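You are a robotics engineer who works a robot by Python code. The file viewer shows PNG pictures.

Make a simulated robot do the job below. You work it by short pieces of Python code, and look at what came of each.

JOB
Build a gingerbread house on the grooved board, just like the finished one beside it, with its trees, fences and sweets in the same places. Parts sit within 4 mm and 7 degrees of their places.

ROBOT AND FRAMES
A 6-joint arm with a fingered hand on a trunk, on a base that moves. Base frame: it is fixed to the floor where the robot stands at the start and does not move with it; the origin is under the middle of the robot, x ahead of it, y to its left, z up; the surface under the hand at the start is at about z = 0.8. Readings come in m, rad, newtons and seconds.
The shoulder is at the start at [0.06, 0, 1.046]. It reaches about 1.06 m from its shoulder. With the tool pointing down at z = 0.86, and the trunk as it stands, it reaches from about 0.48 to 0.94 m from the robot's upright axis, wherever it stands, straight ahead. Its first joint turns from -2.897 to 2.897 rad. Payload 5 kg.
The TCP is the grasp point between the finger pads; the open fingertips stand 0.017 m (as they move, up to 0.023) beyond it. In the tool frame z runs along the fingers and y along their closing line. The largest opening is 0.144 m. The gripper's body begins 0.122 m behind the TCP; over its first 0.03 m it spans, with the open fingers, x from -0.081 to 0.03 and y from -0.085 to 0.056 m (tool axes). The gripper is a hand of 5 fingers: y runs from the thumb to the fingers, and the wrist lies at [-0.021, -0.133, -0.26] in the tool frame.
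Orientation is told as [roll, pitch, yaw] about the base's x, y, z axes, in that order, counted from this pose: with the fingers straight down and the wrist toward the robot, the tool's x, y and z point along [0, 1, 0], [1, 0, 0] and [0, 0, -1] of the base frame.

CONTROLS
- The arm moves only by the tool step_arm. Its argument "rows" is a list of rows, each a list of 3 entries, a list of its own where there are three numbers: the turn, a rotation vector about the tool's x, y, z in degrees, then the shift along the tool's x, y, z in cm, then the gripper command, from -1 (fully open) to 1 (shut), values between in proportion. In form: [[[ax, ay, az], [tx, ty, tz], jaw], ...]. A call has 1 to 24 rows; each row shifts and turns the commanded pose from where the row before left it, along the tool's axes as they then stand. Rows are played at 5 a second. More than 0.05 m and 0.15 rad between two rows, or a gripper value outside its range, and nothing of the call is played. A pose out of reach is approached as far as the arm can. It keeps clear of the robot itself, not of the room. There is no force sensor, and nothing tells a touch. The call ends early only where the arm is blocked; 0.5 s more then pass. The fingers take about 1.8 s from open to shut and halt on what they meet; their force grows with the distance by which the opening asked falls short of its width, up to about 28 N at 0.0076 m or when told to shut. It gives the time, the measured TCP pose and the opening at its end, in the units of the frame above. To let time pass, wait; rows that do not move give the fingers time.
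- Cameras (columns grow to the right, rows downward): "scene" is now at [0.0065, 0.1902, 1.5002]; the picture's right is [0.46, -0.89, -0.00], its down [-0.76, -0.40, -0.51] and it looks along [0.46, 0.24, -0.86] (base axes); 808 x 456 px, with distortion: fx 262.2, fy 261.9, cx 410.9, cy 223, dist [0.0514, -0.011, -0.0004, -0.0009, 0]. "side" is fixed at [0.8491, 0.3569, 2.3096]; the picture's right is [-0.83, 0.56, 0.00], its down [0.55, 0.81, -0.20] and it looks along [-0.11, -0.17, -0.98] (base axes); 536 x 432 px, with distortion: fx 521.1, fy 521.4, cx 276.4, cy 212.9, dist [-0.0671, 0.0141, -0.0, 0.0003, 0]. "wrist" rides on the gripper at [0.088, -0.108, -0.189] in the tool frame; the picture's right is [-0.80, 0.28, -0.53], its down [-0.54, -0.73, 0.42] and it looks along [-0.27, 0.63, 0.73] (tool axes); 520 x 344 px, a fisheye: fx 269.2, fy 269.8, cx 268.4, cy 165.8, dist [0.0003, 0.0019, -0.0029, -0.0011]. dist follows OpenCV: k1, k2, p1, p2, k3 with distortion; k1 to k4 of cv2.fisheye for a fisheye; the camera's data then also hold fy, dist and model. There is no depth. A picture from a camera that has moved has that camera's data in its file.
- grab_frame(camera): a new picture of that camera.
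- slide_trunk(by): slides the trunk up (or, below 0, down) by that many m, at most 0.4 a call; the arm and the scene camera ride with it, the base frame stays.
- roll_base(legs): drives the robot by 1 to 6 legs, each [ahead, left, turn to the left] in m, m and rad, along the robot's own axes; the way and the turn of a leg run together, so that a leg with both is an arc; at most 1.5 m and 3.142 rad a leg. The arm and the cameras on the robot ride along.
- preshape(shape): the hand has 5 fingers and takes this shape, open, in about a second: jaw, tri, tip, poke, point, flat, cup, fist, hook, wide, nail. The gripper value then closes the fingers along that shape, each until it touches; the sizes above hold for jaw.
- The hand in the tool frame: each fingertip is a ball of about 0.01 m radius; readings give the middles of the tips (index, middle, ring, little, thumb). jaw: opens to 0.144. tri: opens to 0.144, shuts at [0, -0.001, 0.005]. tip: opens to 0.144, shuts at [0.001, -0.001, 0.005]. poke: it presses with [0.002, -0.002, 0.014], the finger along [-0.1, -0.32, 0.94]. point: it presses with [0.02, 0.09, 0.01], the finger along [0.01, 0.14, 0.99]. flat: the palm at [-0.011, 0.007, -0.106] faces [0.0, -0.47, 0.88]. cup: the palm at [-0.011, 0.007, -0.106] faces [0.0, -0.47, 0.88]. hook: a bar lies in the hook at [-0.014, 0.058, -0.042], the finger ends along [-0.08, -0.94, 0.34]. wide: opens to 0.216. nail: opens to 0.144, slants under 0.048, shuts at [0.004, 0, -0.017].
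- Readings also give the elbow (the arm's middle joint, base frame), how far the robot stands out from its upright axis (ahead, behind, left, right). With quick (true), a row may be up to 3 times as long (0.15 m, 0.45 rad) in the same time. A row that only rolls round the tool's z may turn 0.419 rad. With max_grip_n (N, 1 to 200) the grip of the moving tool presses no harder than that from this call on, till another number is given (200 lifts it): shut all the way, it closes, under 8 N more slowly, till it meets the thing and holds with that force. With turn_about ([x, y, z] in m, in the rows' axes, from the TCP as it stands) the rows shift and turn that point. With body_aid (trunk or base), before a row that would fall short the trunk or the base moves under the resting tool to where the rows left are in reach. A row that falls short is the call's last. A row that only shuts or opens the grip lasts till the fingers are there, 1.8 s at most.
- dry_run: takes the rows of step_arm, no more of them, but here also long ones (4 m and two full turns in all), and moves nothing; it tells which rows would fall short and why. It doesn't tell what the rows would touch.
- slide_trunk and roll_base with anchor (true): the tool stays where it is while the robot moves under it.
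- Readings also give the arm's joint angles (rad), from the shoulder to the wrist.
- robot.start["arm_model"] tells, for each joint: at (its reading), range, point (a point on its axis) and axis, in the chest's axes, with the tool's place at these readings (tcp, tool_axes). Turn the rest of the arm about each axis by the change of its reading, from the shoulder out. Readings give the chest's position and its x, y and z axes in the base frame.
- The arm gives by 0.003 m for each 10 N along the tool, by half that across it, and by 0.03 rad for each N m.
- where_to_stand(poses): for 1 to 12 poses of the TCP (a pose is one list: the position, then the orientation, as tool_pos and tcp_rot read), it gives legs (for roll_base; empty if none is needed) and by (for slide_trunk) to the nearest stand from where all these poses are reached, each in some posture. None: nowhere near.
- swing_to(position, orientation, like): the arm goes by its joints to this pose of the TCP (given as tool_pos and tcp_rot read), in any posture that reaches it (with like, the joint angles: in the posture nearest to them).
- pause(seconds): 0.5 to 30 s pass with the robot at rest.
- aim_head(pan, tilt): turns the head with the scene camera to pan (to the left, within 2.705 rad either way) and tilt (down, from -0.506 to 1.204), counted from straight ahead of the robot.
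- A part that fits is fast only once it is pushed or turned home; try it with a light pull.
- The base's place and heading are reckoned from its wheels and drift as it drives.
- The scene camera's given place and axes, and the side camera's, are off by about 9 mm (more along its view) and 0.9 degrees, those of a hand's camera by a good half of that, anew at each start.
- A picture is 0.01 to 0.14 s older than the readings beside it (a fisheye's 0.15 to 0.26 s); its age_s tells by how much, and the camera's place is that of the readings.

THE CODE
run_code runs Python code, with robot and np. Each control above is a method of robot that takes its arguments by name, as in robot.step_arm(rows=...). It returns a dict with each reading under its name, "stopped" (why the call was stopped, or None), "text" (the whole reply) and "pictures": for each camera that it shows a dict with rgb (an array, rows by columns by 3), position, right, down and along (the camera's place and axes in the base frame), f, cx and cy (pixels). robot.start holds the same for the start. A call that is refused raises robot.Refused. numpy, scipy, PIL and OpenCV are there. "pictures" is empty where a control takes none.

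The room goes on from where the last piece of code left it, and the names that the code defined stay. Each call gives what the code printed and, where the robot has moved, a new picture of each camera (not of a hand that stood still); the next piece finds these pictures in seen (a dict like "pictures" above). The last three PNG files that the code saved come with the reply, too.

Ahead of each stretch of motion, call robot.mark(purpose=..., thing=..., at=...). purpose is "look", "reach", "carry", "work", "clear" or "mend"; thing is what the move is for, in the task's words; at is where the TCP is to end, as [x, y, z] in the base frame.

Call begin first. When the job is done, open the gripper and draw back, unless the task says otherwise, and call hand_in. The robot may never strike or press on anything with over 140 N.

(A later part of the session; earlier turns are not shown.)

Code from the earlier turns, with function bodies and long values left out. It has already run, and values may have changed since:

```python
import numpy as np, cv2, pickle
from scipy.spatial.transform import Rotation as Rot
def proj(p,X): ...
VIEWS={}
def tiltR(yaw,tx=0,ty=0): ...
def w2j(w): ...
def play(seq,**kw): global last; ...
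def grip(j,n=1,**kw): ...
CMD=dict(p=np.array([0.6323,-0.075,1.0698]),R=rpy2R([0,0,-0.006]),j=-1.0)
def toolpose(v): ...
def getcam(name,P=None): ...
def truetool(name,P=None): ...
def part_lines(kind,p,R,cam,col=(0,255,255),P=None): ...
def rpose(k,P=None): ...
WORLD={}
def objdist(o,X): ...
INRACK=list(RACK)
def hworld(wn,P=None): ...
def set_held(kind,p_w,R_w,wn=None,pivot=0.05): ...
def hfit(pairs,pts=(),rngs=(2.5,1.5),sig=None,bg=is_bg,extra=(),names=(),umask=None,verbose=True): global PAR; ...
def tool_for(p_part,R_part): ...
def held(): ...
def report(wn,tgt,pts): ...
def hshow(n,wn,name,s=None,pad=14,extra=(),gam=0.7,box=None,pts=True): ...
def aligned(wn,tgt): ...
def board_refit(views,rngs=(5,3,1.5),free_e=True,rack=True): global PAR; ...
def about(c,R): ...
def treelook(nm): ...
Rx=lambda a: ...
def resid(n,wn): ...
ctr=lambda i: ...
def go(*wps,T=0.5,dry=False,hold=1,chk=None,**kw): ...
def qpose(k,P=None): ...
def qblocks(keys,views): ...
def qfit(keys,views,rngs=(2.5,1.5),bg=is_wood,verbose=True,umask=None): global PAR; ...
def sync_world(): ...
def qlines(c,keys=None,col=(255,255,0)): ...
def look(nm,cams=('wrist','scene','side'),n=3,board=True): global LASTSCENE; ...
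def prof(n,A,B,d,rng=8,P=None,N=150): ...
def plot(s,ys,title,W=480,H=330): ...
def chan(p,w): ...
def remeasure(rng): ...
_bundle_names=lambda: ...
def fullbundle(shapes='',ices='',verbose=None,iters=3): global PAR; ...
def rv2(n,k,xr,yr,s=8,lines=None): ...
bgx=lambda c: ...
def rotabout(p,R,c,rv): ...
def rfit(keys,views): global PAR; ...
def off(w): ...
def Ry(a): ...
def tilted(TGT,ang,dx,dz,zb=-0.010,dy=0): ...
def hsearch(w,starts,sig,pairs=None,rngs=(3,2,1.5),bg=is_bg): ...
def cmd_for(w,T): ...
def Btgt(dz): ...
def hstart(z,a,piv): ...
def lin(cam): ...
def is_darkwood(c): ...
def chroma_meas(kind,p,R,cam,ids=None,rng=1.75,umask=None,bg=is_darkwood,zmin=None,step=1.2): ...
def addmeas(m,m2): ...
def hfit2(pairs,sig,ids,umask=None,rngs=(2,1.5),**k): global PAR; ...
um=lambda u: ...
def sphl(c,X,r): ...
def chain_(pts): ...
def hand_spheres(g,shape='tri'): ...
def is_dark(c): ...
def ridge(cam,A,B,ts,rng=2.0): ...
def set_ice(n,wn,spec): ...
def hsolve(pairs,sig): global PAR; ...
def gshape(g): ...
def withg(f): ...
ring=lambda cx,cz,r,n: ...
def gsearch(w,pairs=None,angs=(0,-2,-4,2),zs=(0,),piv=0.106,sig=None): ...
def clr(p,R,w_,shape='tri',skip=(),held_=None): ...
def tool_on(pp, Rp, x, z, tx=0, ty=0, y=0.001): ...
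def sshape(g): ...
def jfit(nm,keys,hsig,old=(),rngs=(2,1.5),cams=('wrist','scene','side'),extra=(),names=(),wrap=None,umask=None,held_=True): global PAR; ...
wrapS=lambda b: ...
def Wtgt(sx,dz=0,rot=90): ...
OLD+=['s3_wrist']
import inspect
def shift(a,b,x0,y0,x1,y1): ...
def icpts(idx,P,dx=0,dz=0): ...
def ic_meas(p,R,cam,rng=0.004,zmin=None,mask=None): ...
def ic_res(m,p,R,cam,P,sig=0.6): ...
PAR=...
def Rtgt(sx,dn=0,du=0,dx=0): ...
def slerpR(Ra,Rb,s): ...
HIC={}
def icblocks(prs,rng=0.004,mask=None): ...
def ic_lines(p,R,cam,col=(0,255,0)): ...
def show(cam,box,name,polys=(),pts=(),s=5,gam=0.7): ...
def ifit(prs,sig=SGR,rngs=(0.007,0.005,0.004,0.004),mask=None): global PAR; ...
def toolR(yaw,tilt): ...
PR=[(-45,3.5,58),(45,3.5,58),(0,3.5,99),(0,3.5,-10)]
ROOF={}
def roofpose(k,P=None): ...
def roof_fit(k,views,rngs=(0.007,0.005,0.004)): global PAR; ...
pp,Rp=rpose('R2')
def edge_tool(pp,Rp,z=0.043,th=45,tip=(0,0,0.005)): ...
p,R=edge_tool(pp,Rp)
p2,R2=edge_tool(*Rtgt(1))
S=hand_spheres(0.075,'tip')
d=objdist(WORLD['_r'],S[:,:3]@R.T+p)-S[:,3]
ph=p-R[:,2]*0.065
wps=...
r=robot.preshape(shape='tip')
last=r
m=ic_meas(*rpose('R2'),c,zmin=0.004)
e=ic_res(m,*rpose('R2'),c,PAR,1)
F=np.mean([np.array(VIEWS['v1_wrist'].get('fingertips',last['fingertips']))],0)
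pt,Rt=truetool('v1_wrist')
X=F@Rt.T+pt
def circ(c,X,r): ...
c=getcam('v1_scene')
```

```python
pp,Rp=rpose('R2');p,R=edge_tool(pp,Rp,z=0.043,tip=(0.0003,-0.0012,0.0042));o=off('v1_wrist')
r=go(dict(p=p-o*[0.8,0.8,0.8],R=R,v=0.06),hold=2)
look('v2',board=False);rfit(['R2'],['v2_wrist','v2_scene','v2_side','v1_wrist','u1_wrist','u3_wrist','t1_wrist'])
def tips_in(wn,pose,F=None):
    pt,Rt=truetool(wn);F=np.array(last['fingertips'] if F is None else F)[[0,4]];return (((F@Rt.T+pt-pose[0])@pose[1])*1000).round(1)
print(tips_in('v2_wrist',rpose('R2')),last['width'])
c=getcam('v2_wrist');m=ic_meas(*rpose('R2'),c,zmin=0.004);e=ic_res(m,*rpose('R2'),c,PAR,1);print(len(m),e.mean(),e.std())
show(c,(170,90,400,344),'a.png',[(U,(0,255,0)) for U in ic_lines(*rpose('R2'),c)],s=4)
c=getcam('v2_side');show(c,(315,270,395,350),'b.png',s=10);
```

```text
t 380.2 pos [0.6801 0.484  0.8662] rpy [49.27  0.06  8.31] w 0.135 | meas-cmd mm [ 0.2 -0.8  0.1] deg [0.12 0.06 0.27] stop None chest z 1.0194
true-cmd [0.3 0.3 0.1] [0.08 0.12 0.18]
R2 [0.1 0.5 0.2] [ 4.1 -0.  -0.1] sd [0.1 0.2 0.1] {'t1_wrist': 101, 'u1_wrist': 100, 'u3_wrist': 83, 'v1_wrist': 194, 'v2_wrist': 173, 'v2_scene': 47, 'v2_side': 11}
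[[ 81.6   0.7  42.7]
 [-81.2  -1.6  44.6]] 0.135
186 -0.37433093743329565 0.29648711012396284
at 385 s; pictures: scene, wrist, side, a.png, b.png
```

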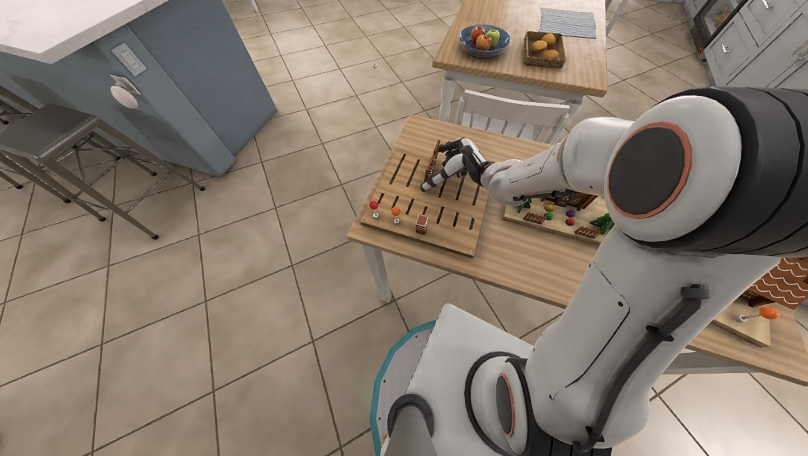

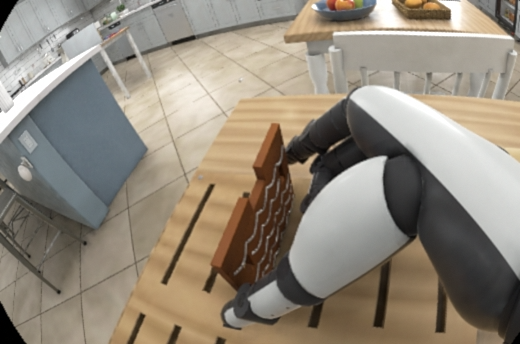

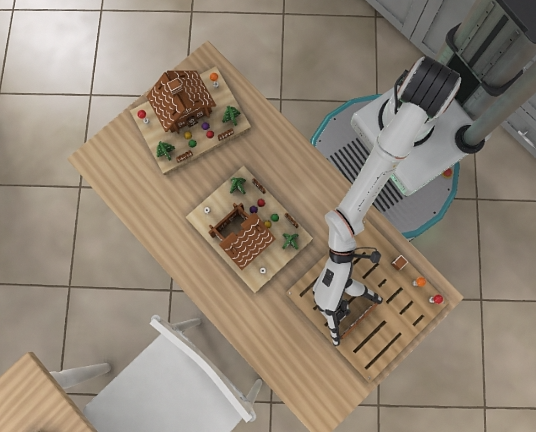

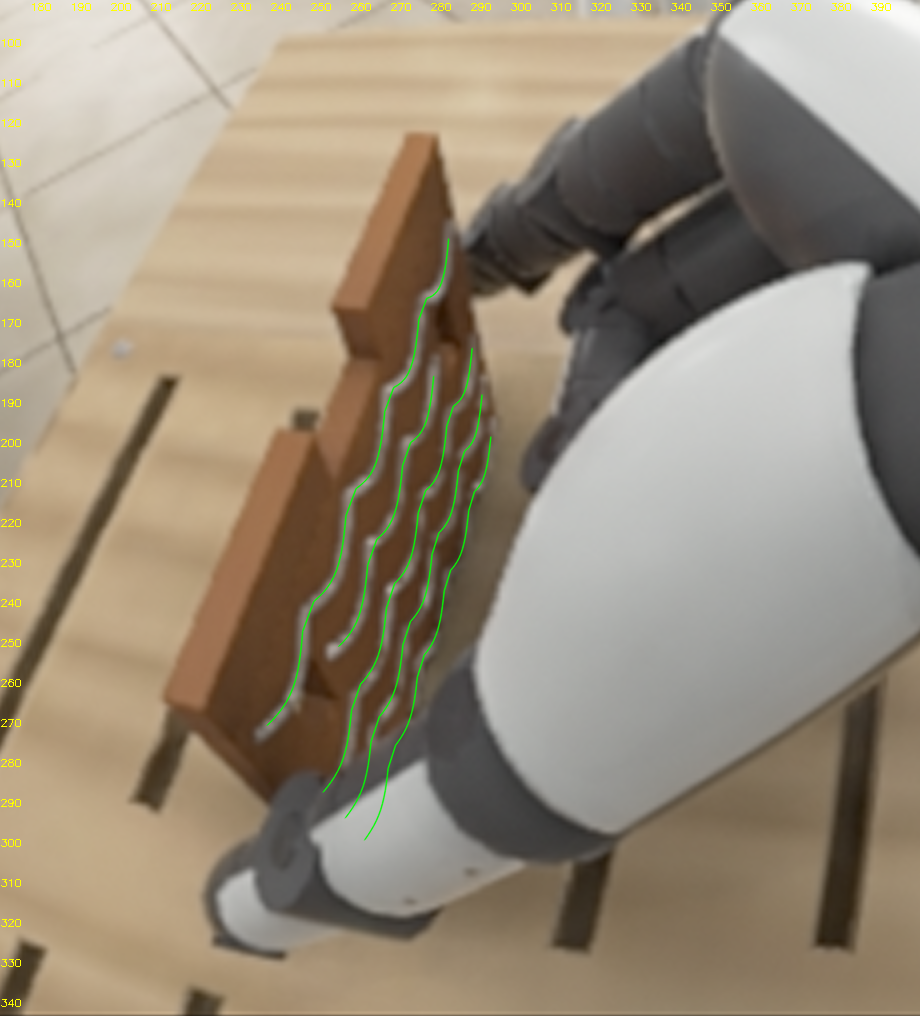

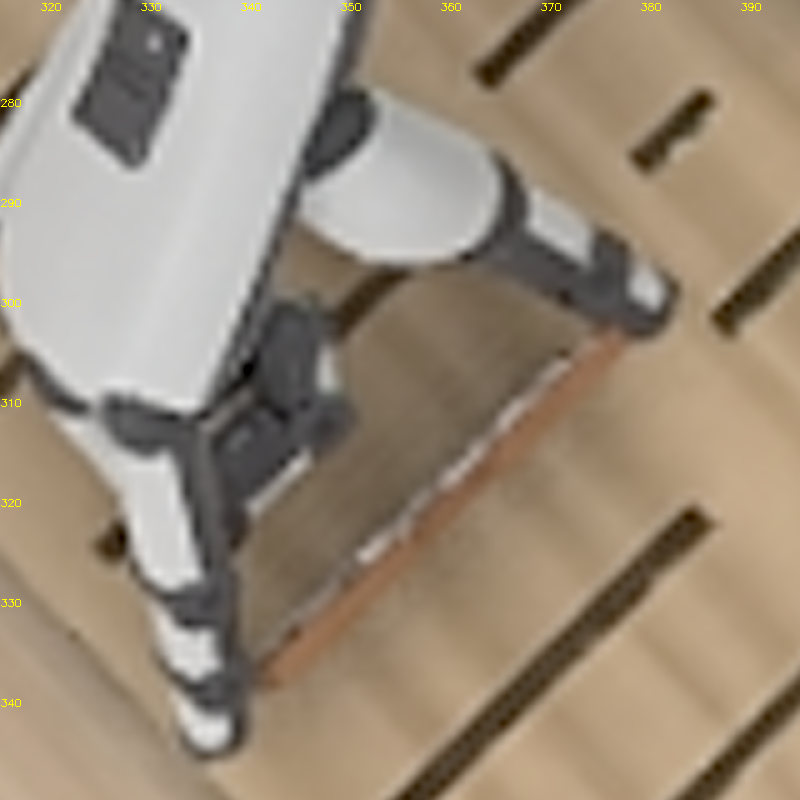

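```python
r=grip(w2j(0.108),n=3,max_grip_n=12)
print(r['fingertips'],r['width'])
look('v3',board=False)
ROOF['R2']=rpose('R2');PAR['rf_R2']=np.zeros(6);roof_fit('R2',['v3_wrist','v3_scene'])
print(tips_in('v3_wrist',roofpose('R2')))
c=getcam('v3_wrist');show(c,(170,90,400,344),'a.png',[(U,(0,255,0)) for U in ic_lines(*roofpose('R2'),c)],s=4)
c=getcam('v3_side');show(c,(315,270,395,350),'b.png',s=10);
```

```text
t 388.4 pos [0.6792 0.486  0.8676] rpy [49.27  0.    8.02] w 0.1304 | meas-cmd mm [-0.7  1.2  1.5] deg [ 0.13  0.01 -0.01] stop None chest z 1.0194
[[-0.0002, 0.0697, 0.0067], [-0.0121, -0.005, -0.0801], [-0.035, -0.0089, -0.0903], [-0.0517, -0.0091, -0.0978], [-0.0005, -0.0748, 0.0037]] 0.1304
true-cmd [ 1.4 -0.   1.3] [ 0.15 -0.01 -0.05]
R2 [1.2 2.4 1.7] [-3.   0.1  0.2] {'v3_wrist': (210, np.float64(0.32)), 'v3_scene': (26, np.float64(0.25))}
[[ 71.4  -1.3  41.6]
 [-73.1  -3.1  43.1]]
at 388 s; pictures: scene, wrist, side, a.png, b.png
```

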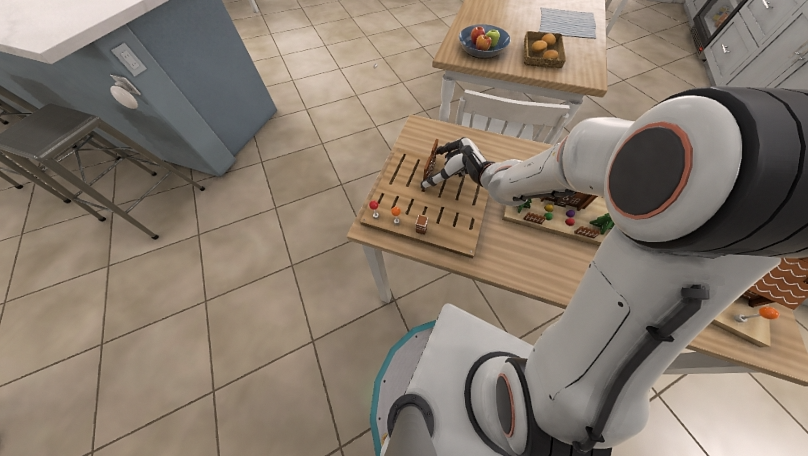

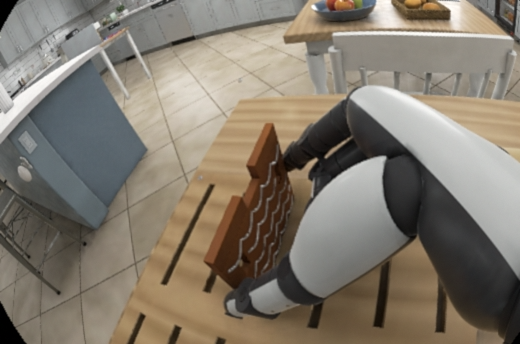

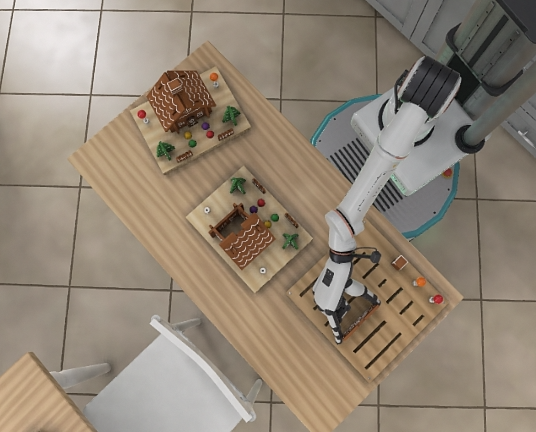

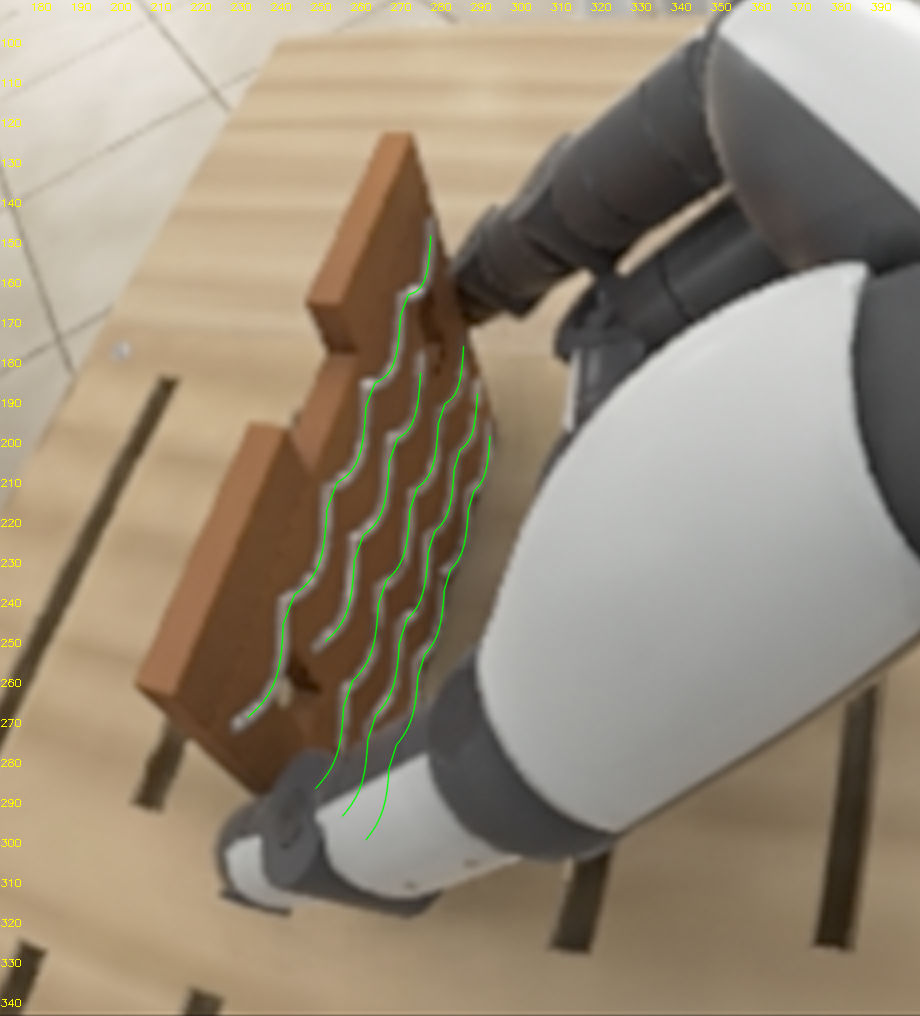

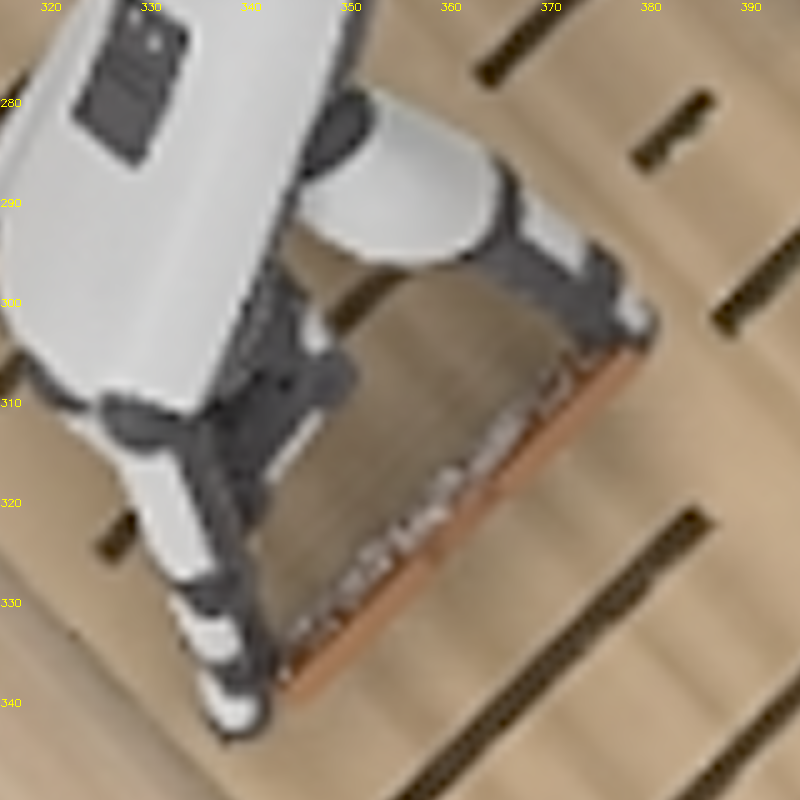

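```python
set_held('Rf',*roofpose('R2'),'v3_wrist',pivot=0.043)
robot.mark(purpose='carry',thing='roof',at=tool_for(*Rtgt(1))[0].tolist())
r=go(dict(p=CMD['p']+[0,0,0.016],v=0.02),hold=1)
print(r['fingertips'],r['width'])
INRACK.remove('R2');WORLD.pop('R2',None)
look('v4',board=False)
SGE=np.array([0.002,0.004,0.004,0.3,0.05,0.05])
prs=[('v4_wrist','v4_wrist'),('v4_scene','v4_wrist'),('v4_side','v4_wrist')]
ifit(prs[:1],sig=SGE)
hfit(prs,sig=SGE,extra=icblocks(prs[:1]),rngs=(1.5,1.2))
print(tips_in('v4_wrist',hworld('v4_wrist')))
c=getcam('v4_wrist');show(c,(170,90,400,344),'a.png',[(U,(0,255,0)) for U in ic_lines(*hworld('v4_wrist'),c)],s=4);
```

```text
t 390.1 pos [0.6797 0.4859 0.882 ] rpy [49.1   0.17  8.31] w 0.1297 | meas-cmd mm [-0.2  1.1 -0.1] deg [-0.06  0.15  0.27] stop None chest z 1.0194
[[0.0013, 0.0682, 0.0076], [-0.0118, -0.0029, -0.0841], [-0.0365, -0.0055, -0.0934], [-0.0524, -0.0078, -0.0998], [-0.0011, -0.0759, 0.0044]] 0.1297
true-cmd [-0.3  0.5  0.1] [-0.01  0.09  0.26]
ice h [-2.2  0.9 -0.6] [-0.2  0.2  1.6] [0.6 0.3 0.8 2.4 4.3 2.4] {'v4_wrist': (236, np.float64(0.27))}
h [-2.2  0.9 -0.5] [-0.3  0.2  1.5] sd [0.2 0.1 0.2] [0.1 0.1 0.1] {'v4_wrist': (191, np.float64(0.12)), 'v4_scene': (47, np.float64(0.13)), 'v4_side': (26, np.float64(0.07))}
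[[ 72.1  -2.4  42.9]
 [-72.1  -1.9  42.4]]
at 390 s; pictures: scene, wrist, side, a.png
```

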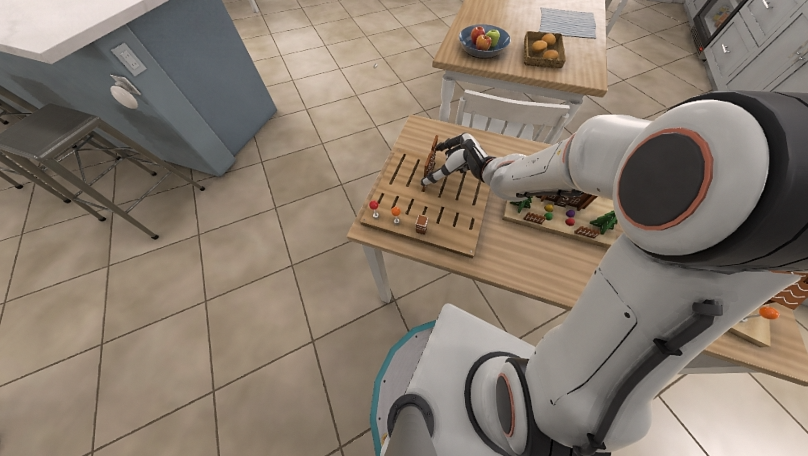

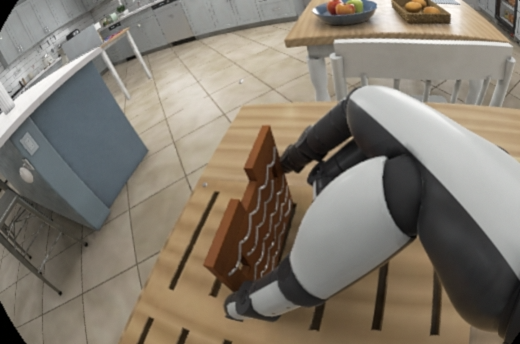

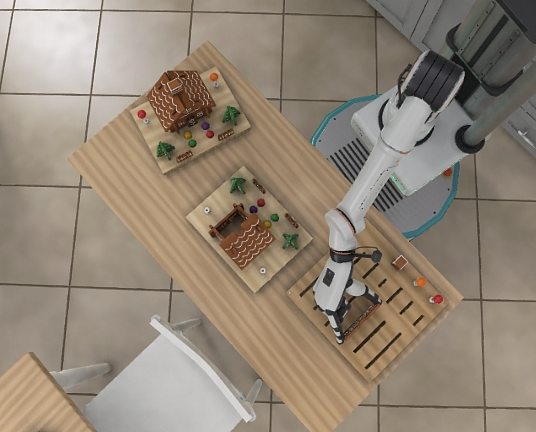

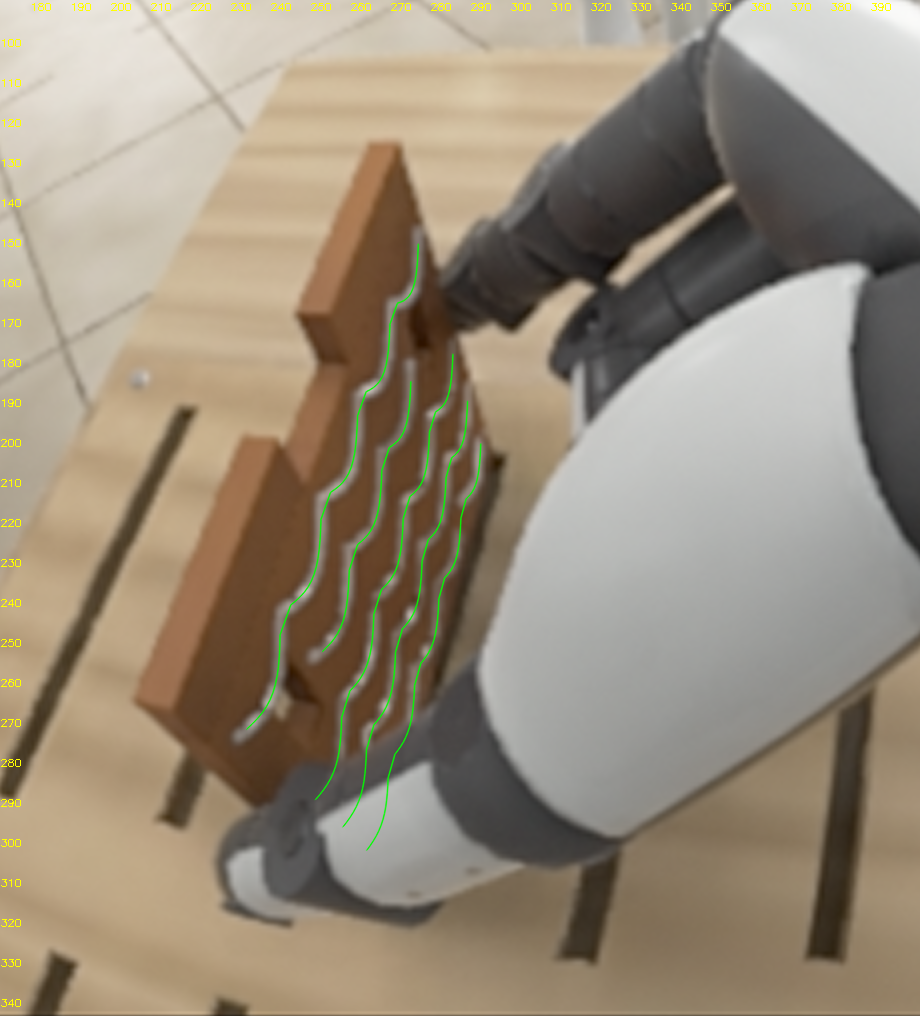

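```python
TR=Rtgt(1);n=-TR[1][:,1]
p0=CMD['p'].copy();R0=CMD['R'].copy();ph,Rh=tool_for(*Rtgt(1,dn=0.028))
wps=[dict(p=p0+[0.003,-0.01,0.05],v=0.08),
     dict(p=np.array([0.725,0.36,1.005]),R=slerpR(R0,Rh,0.45),v=0.15),
     dict(p=np.array([0.775,0.20,1.028]),R=slerpR(R0,Rh,0.9),v=0.17),
     dict(p=np.array([0.806,0.07,1.022]),R=Rh,v=0.15),
     dict(p=ph+n*0.022+[0,0,0.012],R=Rh,v=0.1),dict(p=ph,R=Rh,v=0.05)]
seq=go(*wps,dry=True,chk=dict(shape='tip',held=held(),skip=()))
r=go(*wps,hold=2,chk=dict(shape='tip',held=held(),skip=(),min=0.008))
print(r['fingertips'],r['width'])
look('v5',board=True)
prs=[('v5_wrist','v5_wrist'),('v5_scene','v5_wrist'),('v5_side','v5_wrist')]
ifit(prs[:1],sig=SGE,rngs=(0.007,0.007,0.005,0.004,0.004))
c=getcam('v5_wrist');show(c,(170,90,400,344),'a.png',[(U,(0,255,0)) for U in ic_lines(*hworld('v5_wrist'),c)],s=4);
```

```text
clear: [('RL', np.float64(12.6), 16.0, 'part'), ('GF', np.float64(12.7), 26.5, [0.0, -65.0, 5.0]), ('GB', np.float64(19.1), 27.0, [2.0, 63.0, 5.0]), ('BR', np.float64(21.2), 27.0, 'part')]
{'n': 27, 'err': np.float64(0.0), 'sv': np.float64(0.05), 'dq': np.float64(0.26), 'q': array([ 0.23,  0.22,  0.  ,  1.83,  0.39,  0.61, -0.89])}
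clear: [('RL', np.float64(12.6), 16.0, 'part'), ('GF', np.float64(12.7), 26.5, [0.0, -65.0, 5.0]), ('GB', np.float64(19.1), 27.0, [2.0, 63.0, 5.0]), ('BR', np.float64(21.2), 27.0, 'part')]
t 397.3 pos [0.8203 0.037  0.9436] rpy [ 3.27 -1.15  6.76] w 0.129 | meas-cmd mm [ 1.3  0.3 -0.8] deg [47.98  8.89  8.9 ] stop None chest z 1.0192
[[-0.0003, 0.0707, 0.007], [-0.0118, -0.0029, -0.0841], [-0.0365, -0.0055, -0.0934], [-0.0524, -0.0078, -0.0998], [0.0001, -0.0741, 0.0032]] 0.129
board [761.8  94.1] 7.84 sd [array([0.2]), array([0.25]), array([1.7])] {'v5_wrist': (1, np.float64(1.28)), 'v5_scene': (99, np.float64(0.12)), 'v5_side': (137, np.float64(0.07))}
true-cmd [ 1.  -0.3 -0.1] [23.89  4.46  4.52]
ice h [ 0.7  1.1 -1.1] [-0.1 -0.3  1. ] [0.6 0.3 0.8 2.5 4.4 2.5] {'v5_wrist': (229, np.float64(0.31))}
at 397 s; pictures: scene, wrist, side, a.png
```

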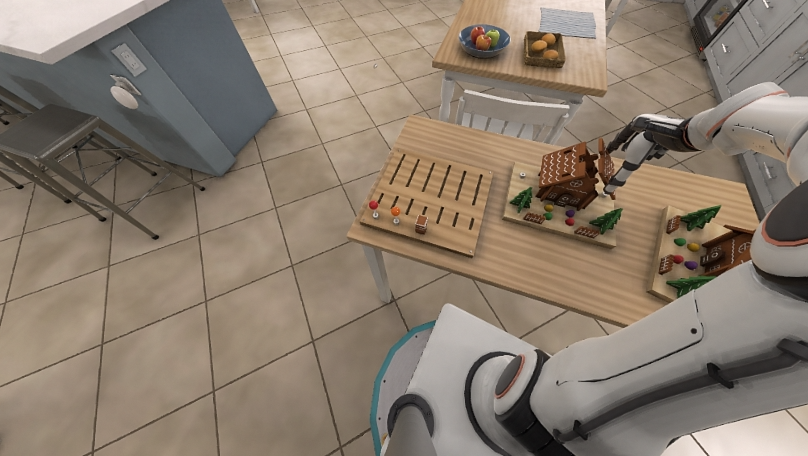

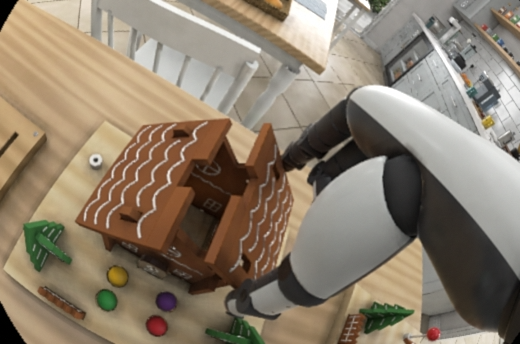

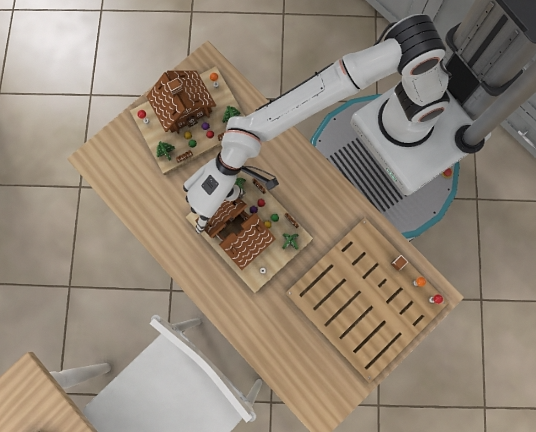

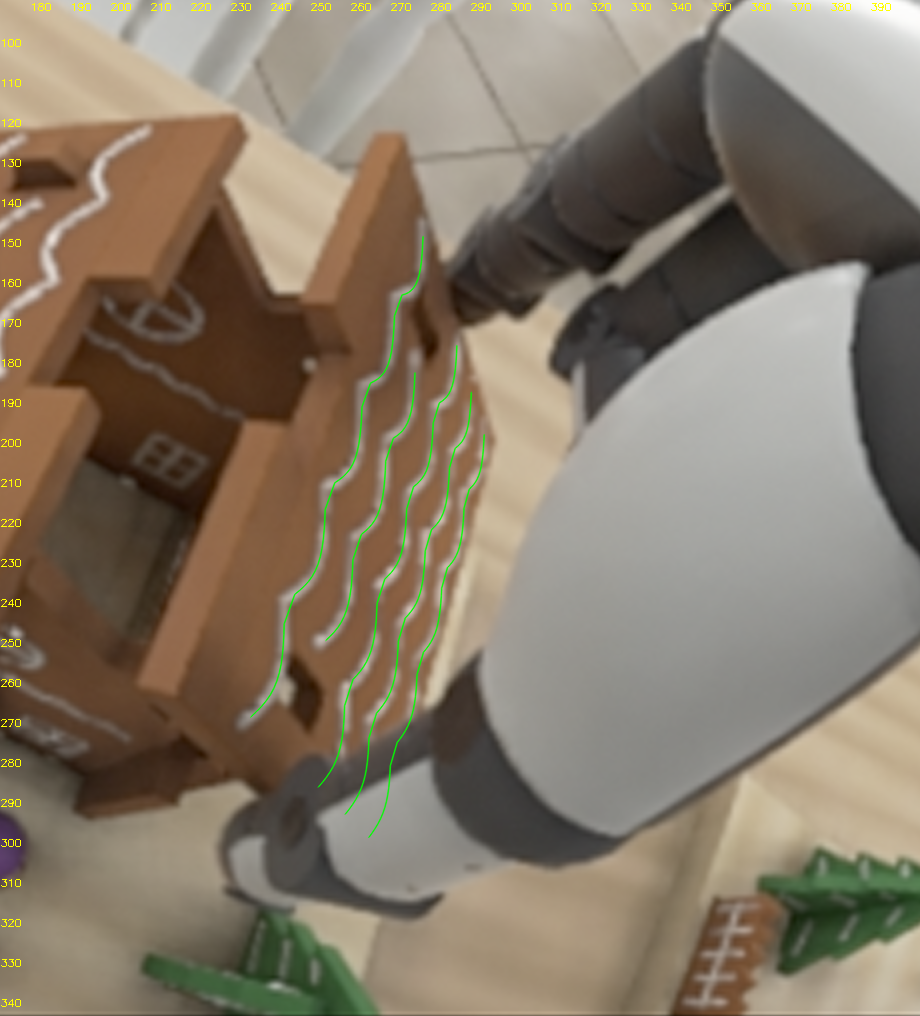

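```python
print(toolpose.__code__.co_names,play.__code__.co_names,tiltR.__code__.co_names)
R0=np.array([[0,1,0],[1,0,0],[0,0,-1.]])
print(np.degrees(Rot.from_matrix(CMD['R']@Rh.T).as_rotvec()),CMD['p']-ph)
for k in [k for k in PAR if k.startswith('e_v5')]: PAR.pop(k)
look('v5',board=True)
ifit(prs[:1],sig=SGE,rngs=(0.005,0.004,0.004))
w='v5_wrist'
roof_fit('L',['u6_wrist','u6_scene','u6_side','v5_wrist','v5_scene','v5_side'],rngs=(0.004,))
jfit('v5',['GF','GB','SL','SR'],SGE,old=OLD+['s7_wrist','t7_wrist','u4_wrist'],rngs=(1.5,1.2),extra=icblocks(prs,rng=0.005));report(w,Rtgt(1),PR)
print(tips_in(w,hworld(w)),{k:len(HIC[k]) for k,_ in prs})
hshow(w,w,'a.png',extra=qlines(getcam(w),['GB','GF'])+part_lines('Rf',*roofpose('L'),getcam(w)),box=(70,100,320,320))
hshow('v5_scene',w,'b.png',extra=qlines(getcam('v5_scene'),['GF']),box=(535,125,635,220))
hshow('v5_side',w,'c.png',extra=qlines(getcam('v5_side'),['GB']),box=(185,175,285,280))
```

```text
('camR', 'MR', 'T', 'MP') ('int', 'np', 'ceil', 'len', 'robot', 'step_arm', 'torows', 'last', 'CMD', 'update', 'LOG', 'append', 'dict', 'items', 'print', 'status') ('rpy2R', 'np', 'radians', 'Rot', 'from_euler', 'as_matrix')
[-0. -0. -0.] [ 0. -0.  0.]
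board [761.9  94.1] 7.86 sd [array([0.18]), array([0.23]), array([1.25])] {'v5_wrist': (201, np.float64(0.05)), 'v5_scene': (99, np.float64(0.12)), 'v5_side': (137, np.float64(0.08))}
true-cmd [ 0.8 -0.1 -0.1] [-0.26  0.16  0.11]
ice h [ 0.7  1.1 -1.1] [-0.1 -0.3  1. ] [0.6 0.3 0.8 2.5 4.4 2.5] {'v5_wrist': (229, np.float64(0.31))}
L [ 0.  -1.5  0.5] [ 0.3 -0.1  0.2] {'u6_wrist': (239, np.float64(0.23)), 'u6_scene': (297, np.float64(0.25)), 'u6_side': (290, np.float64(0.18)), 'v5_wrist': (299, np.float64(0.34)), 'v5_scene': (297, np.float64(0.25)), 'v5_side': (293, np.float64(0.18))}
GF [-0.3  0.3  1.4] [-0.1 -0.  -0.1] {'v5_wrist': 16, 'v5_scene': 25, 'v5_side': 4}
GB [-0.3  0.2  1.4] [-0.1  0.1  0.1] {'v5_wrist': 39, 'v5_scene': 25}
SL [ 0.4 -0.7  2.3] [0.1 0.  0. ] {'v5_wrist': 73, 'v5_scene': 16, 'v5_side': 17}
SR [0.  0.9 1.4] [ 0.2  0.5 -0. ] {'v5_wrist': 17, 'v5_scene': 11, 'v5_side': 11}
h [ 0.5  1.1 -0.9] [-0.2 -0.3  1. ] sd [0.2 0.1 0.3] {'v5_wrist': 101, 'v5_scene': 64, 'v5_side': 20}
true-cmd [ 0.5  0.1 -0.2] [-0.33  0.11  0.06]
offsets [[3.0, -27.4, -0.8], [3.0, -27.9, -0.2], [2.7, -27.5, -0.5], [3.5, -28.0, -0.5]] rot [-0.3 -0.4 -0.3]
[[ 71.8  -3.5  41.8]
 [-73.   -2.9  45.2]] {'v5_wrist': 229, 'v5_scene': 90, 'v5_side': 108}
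at 397 s; pictures: a.png, b.png, c.png
```

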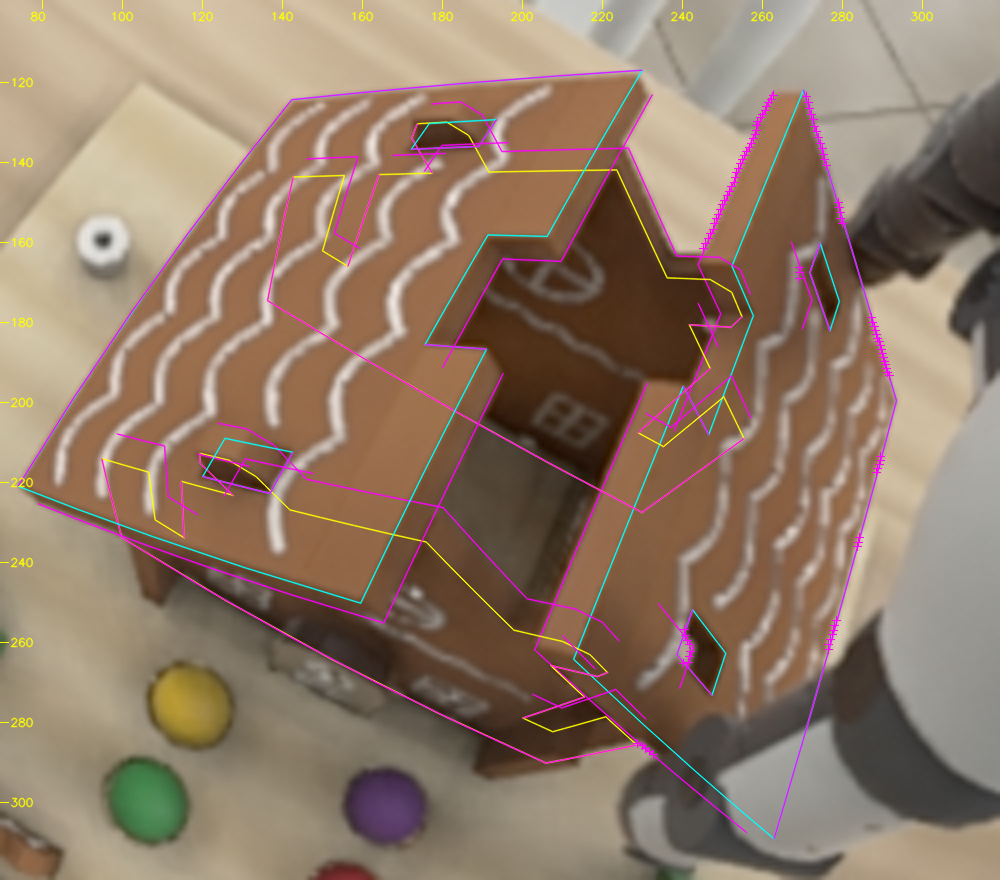

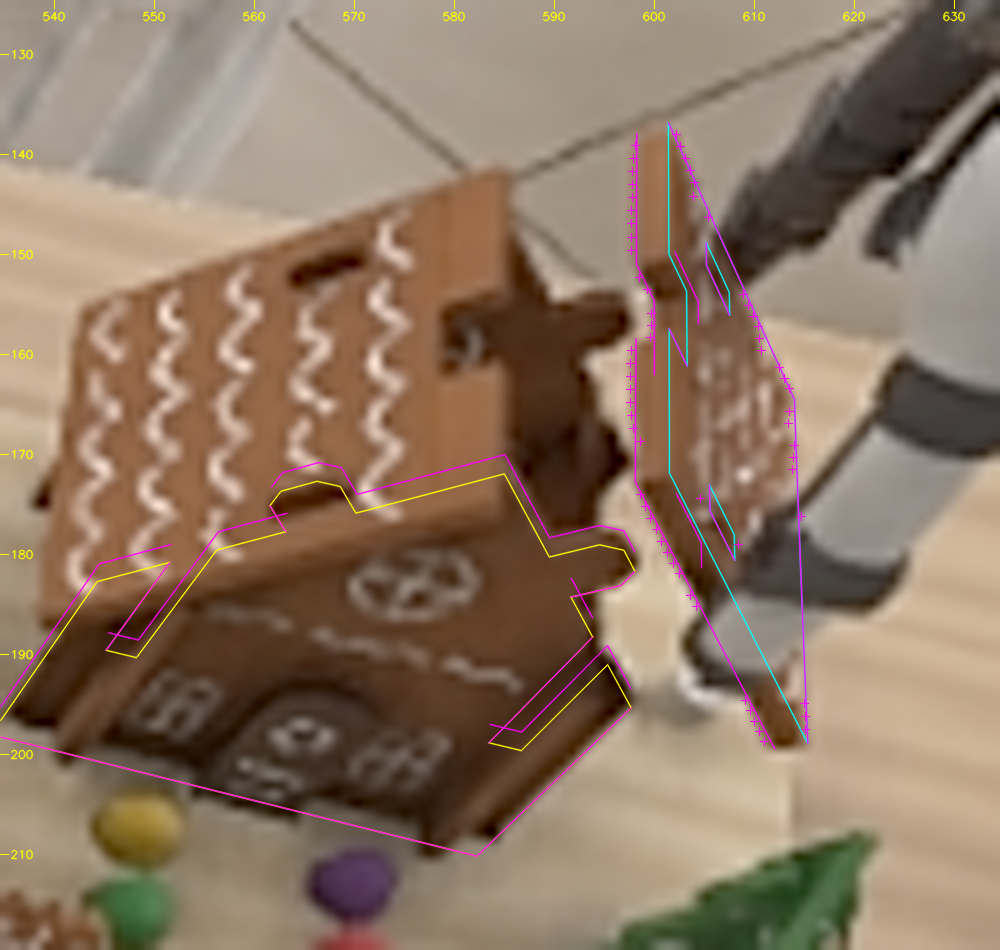

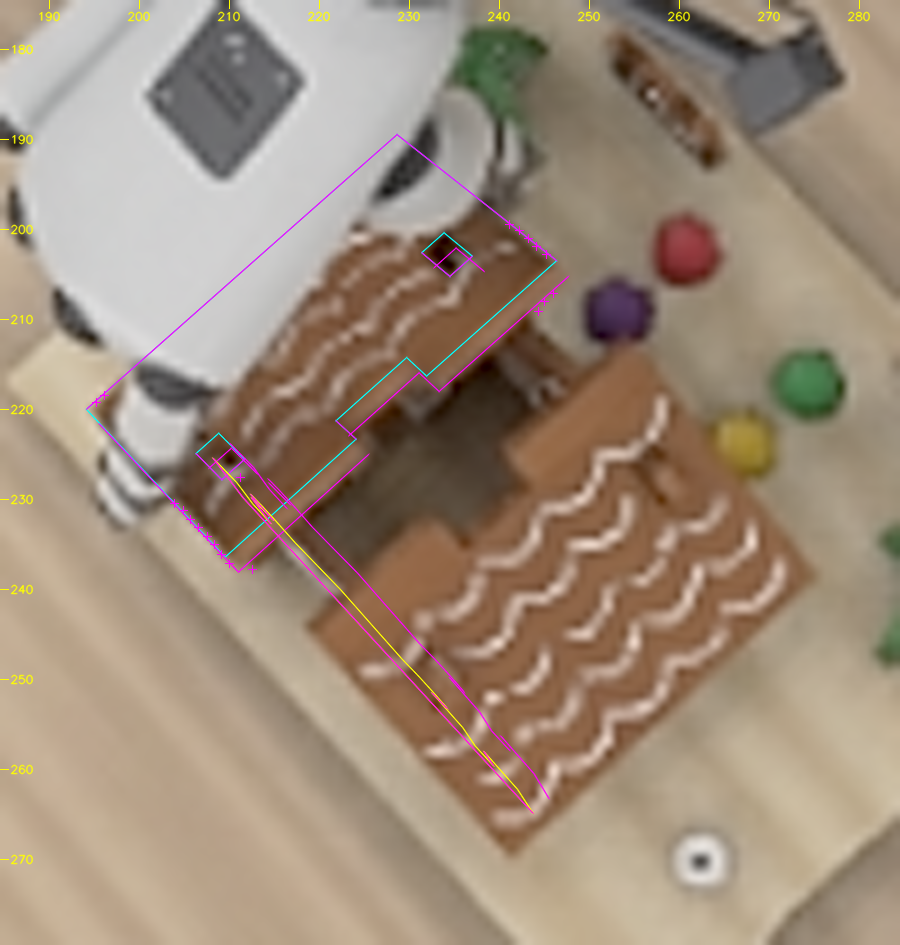

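```python
p1,R1=aligned(w,Rtgt(1,dn=0.0195,du=0.0003))
r=go(dict(p=p1,R=R1,v=0.02),hold=2,chk=dict(shape='tip',skip=(),min=0.003))
print(r['fingertips'],r['width'])
def roof_look(nm,sx=1):
    global w
    look(nm,board=True);w=nm+'_wrist'
    prs=[(nm+'_'+c,w) for c in ('wrist','scene','side')]
    ifit(prs[:1],sig=SGE,rngs=(0.007,0.005,0.004,0.004))
    jfit(nm,['GF','GB','SL','SR'],SGE,old=OLD+['s7_wrist','t7_wrist','u4_wrist'],rngs=(1.5,1.2),extra=icblocks(prs,rng=0.005));report(w,Rtgt(sx),PR)
    print(tips_in(w,hworld(w)),{k:len(HIC[k]) for k,_ in prs})
roof_look('v6')
```

```text
clear: [('GF', np.float64(9.5), 4.5, [0.0, -65.0, 5.0]), ('GB', np.float64(11.3), 4.5, [2.0, 63.0, 5.0]), ('SR', np.float64(23.5), 4.5, [0.0, -65.0, 5.0]), ('RL', np.float64(46.8), 4.5, [0.0, -71.0, -18.0])]
t 398.8 pos [0.8151 0.0433 0.9386] rpy [ 3.78 -1.09  6.7 ] w 0.129 | meas-cmd mm [-0.   0.7 -0.5] deg [ 0.1  -0.21  0.1 ] stop None chest z 1.0192
[[-0.0003, 0.0707, 0.007], [-0.0118, -0.0029, -0.0841], [-0.0365, -0.0055, -0.0934], [-0.0524, -0.0078, -0.0998], [0.0001, -0.0741, 0.0032]] 0.129
board [761.8  94.2] 7.85 sd [array([0.18]), array([0.22]), array([1.21])] {'v6_wrist': (191, np.float64(0.04)), 'v6_scene': (104, np.float64(0.13)), 'v6_side': (138, np.float64(0.06))}
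true-cmd [ 0.7  1.  -0. ] [ 0.05 -0.18  0.09]
ice h [ 0.8  1.1 -1.1] [-0.2 -0.3  1. ] [0.6 0.3 0.8 2.5 4.4 2.5] {'v6_wrist': (229, np.float64(0.29))}
GF [-0.2  0.4  1.3] [-0.  -0.1 -0.1] {'v6_wrist': 11, 'v6_scene': 24, 'v6_side': 5}
GB [-0.2  0.3  1.4] [-0.2  0.1  0.1] {'v6_wrist': 34, 'v6_scene': 16}
SL [ 0.5 -0.7  2.9] [ 0.5 -0.  -0. ] {'v6_wrist': 73, 'v6_scene': 15, 'v6_side': 15}
SR [0.3 0.7 1.2] [0.3 0.6 0.3] {'v6_wrist': 56, 'v6_scene': 7, 'v6_side': 7}
h [ 0.5  1.1 -0.9] [-0.2 -0.3  1.1] sd [0.3 0.1 0.3] {'v6_wrist': 99, 'v6_scene': 44, 'v6_side': 17}
true-cmd [0.8 0.9 0.2] [ 0.04 -0.13  0.08]
offsets [[0.3, -19.2, 1.0], [0.3, -19.4, 1.3], [0.2, -19.6, 1.2], [0.5, -18.8, 1.2]] rot [ 0.4 -0.2 -0.2]
[[ 71.9  -3.6  41.8]
 [-72.9  -2.8  45.1]] {'v6_wrist': 231, 'v6_scene': 108, 'v6_side': 101}
at 399 s; pictures: scene, wrist, side
```

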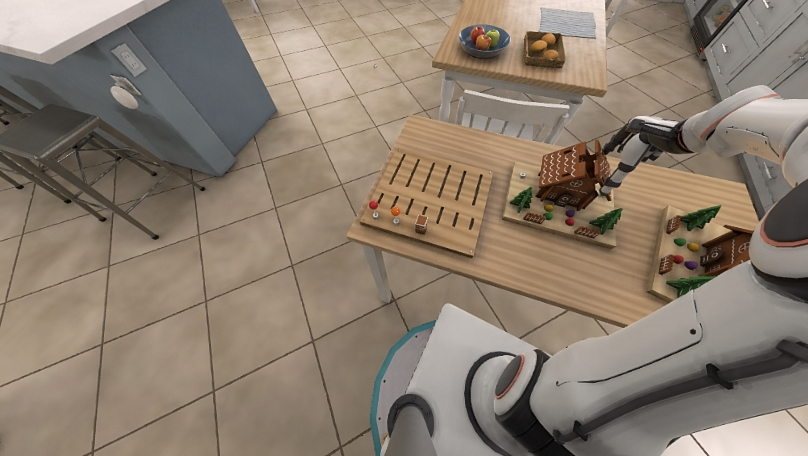

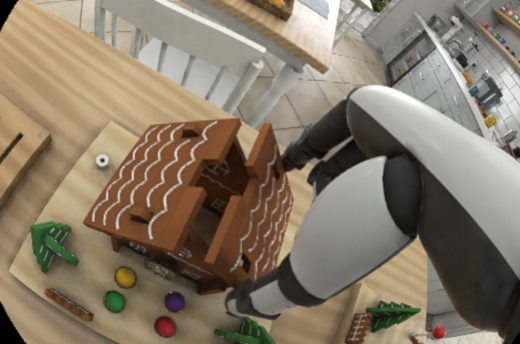

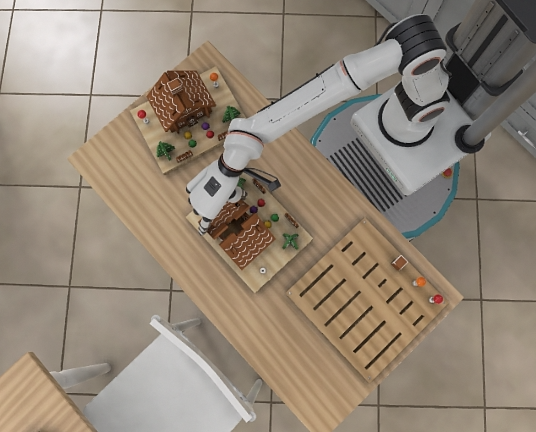

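```python
p1,R1=aligned(w,Rtgt(1,dn=0.008,du=0.0008))
r=go(dict(p=p1,R=R1,v=0.015),hold=1)
print(r['fingertips'],r['width'],'along n',(np.array(r['tool_pos'])-CMD['p'])@n*1000)
roof_look('v7')
hshow(w,w,'a.png',extra=qlines(getcam(w),['GB','GF']),box=(170,100,320,320),pts=False)
```

```text
t 400.7 pos [0.8132 0.0518 0.9305] rpy [ 3.55 -0.46  6.76] w 0.1289 | meas-cmd mm [-0.6  1.6 -0.5] deg [0.23 0.2  0.17] stop None chest z 1.0193
[[-0.0003, 0.0707, 0.007], [-0.0118, -0.0029, -0.0841], [-0.0365, -0.0055, -0.0934], [-0.0524, -0.0078, -0.0998], [0.0001, -0.0741, 0.0032]] 0.1289 along n -1.521185626203848
board [761.7  94.2] 7.88 sd [array([0.18]), array([0.22]), array([1.2])] {'v7_wrist': (196, np.float64(0.05)), 'v7_scene': (108, np.float64(0.11)), 'v7_side': (138, np.float64(0.06))}
true-cmd [ 0.   1.4 -0.3] [0.2  0.17 0.16]
ice h [ 0.4  1.  -0.3] [ 1.7 -0.1  1.1] [0.6 0.3 0.8 2.5 4.6 2.6] {'v7_wrist': (224, np.float64(0.3))}
GF [-0.2  0.4  1.4] [-0.1 -0.1 -0.1] {'v7_wrist': 7, 'v7_scene': 21}
GB [-0.2  0.3  1.4] [-0.1  0.1  0. ] {'v7_wrist': 45, 'v7_scene': 14}
SL [ 0.4 -1.3  3.3] [ 0.2 -0.  -0. ] {'v7_wrist': 70, 'v7_scene': 18, 'v7_side': 15}
SR [0.3 0.8 1.1] [0.3 0.2 0.1] {'v7_wrist': 57, 'v7_scene': 4, 'v7_side': 15}
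h [ 0.7  1.2 -0.8] [ 1.5 -0.2  1.2] sd [0.3 0.1 0.3] {'v7_wrist': 76, 'v7_scene': 35, 'v7_side': 15}
true-cmd [ 0.2  1.4 -0.1] [0.17 0.22 0.18]
offsets [[-0.3, -8.1, 1.3], [-0.3, -7.5, 1.0], [-0.1, -9.1, 1.1], [-0.6, -5.6, 1.2]] rot [1.9 0.2 0.3]
[[ 71.7  -3.8  42. ]
 [-73.2  -2.8  45. ]] {'v7_wrist': 229, 'v7_scene': 104, 'v7_side': 90}
at 401 s; pictures: scene, wrist, side, a.png
```

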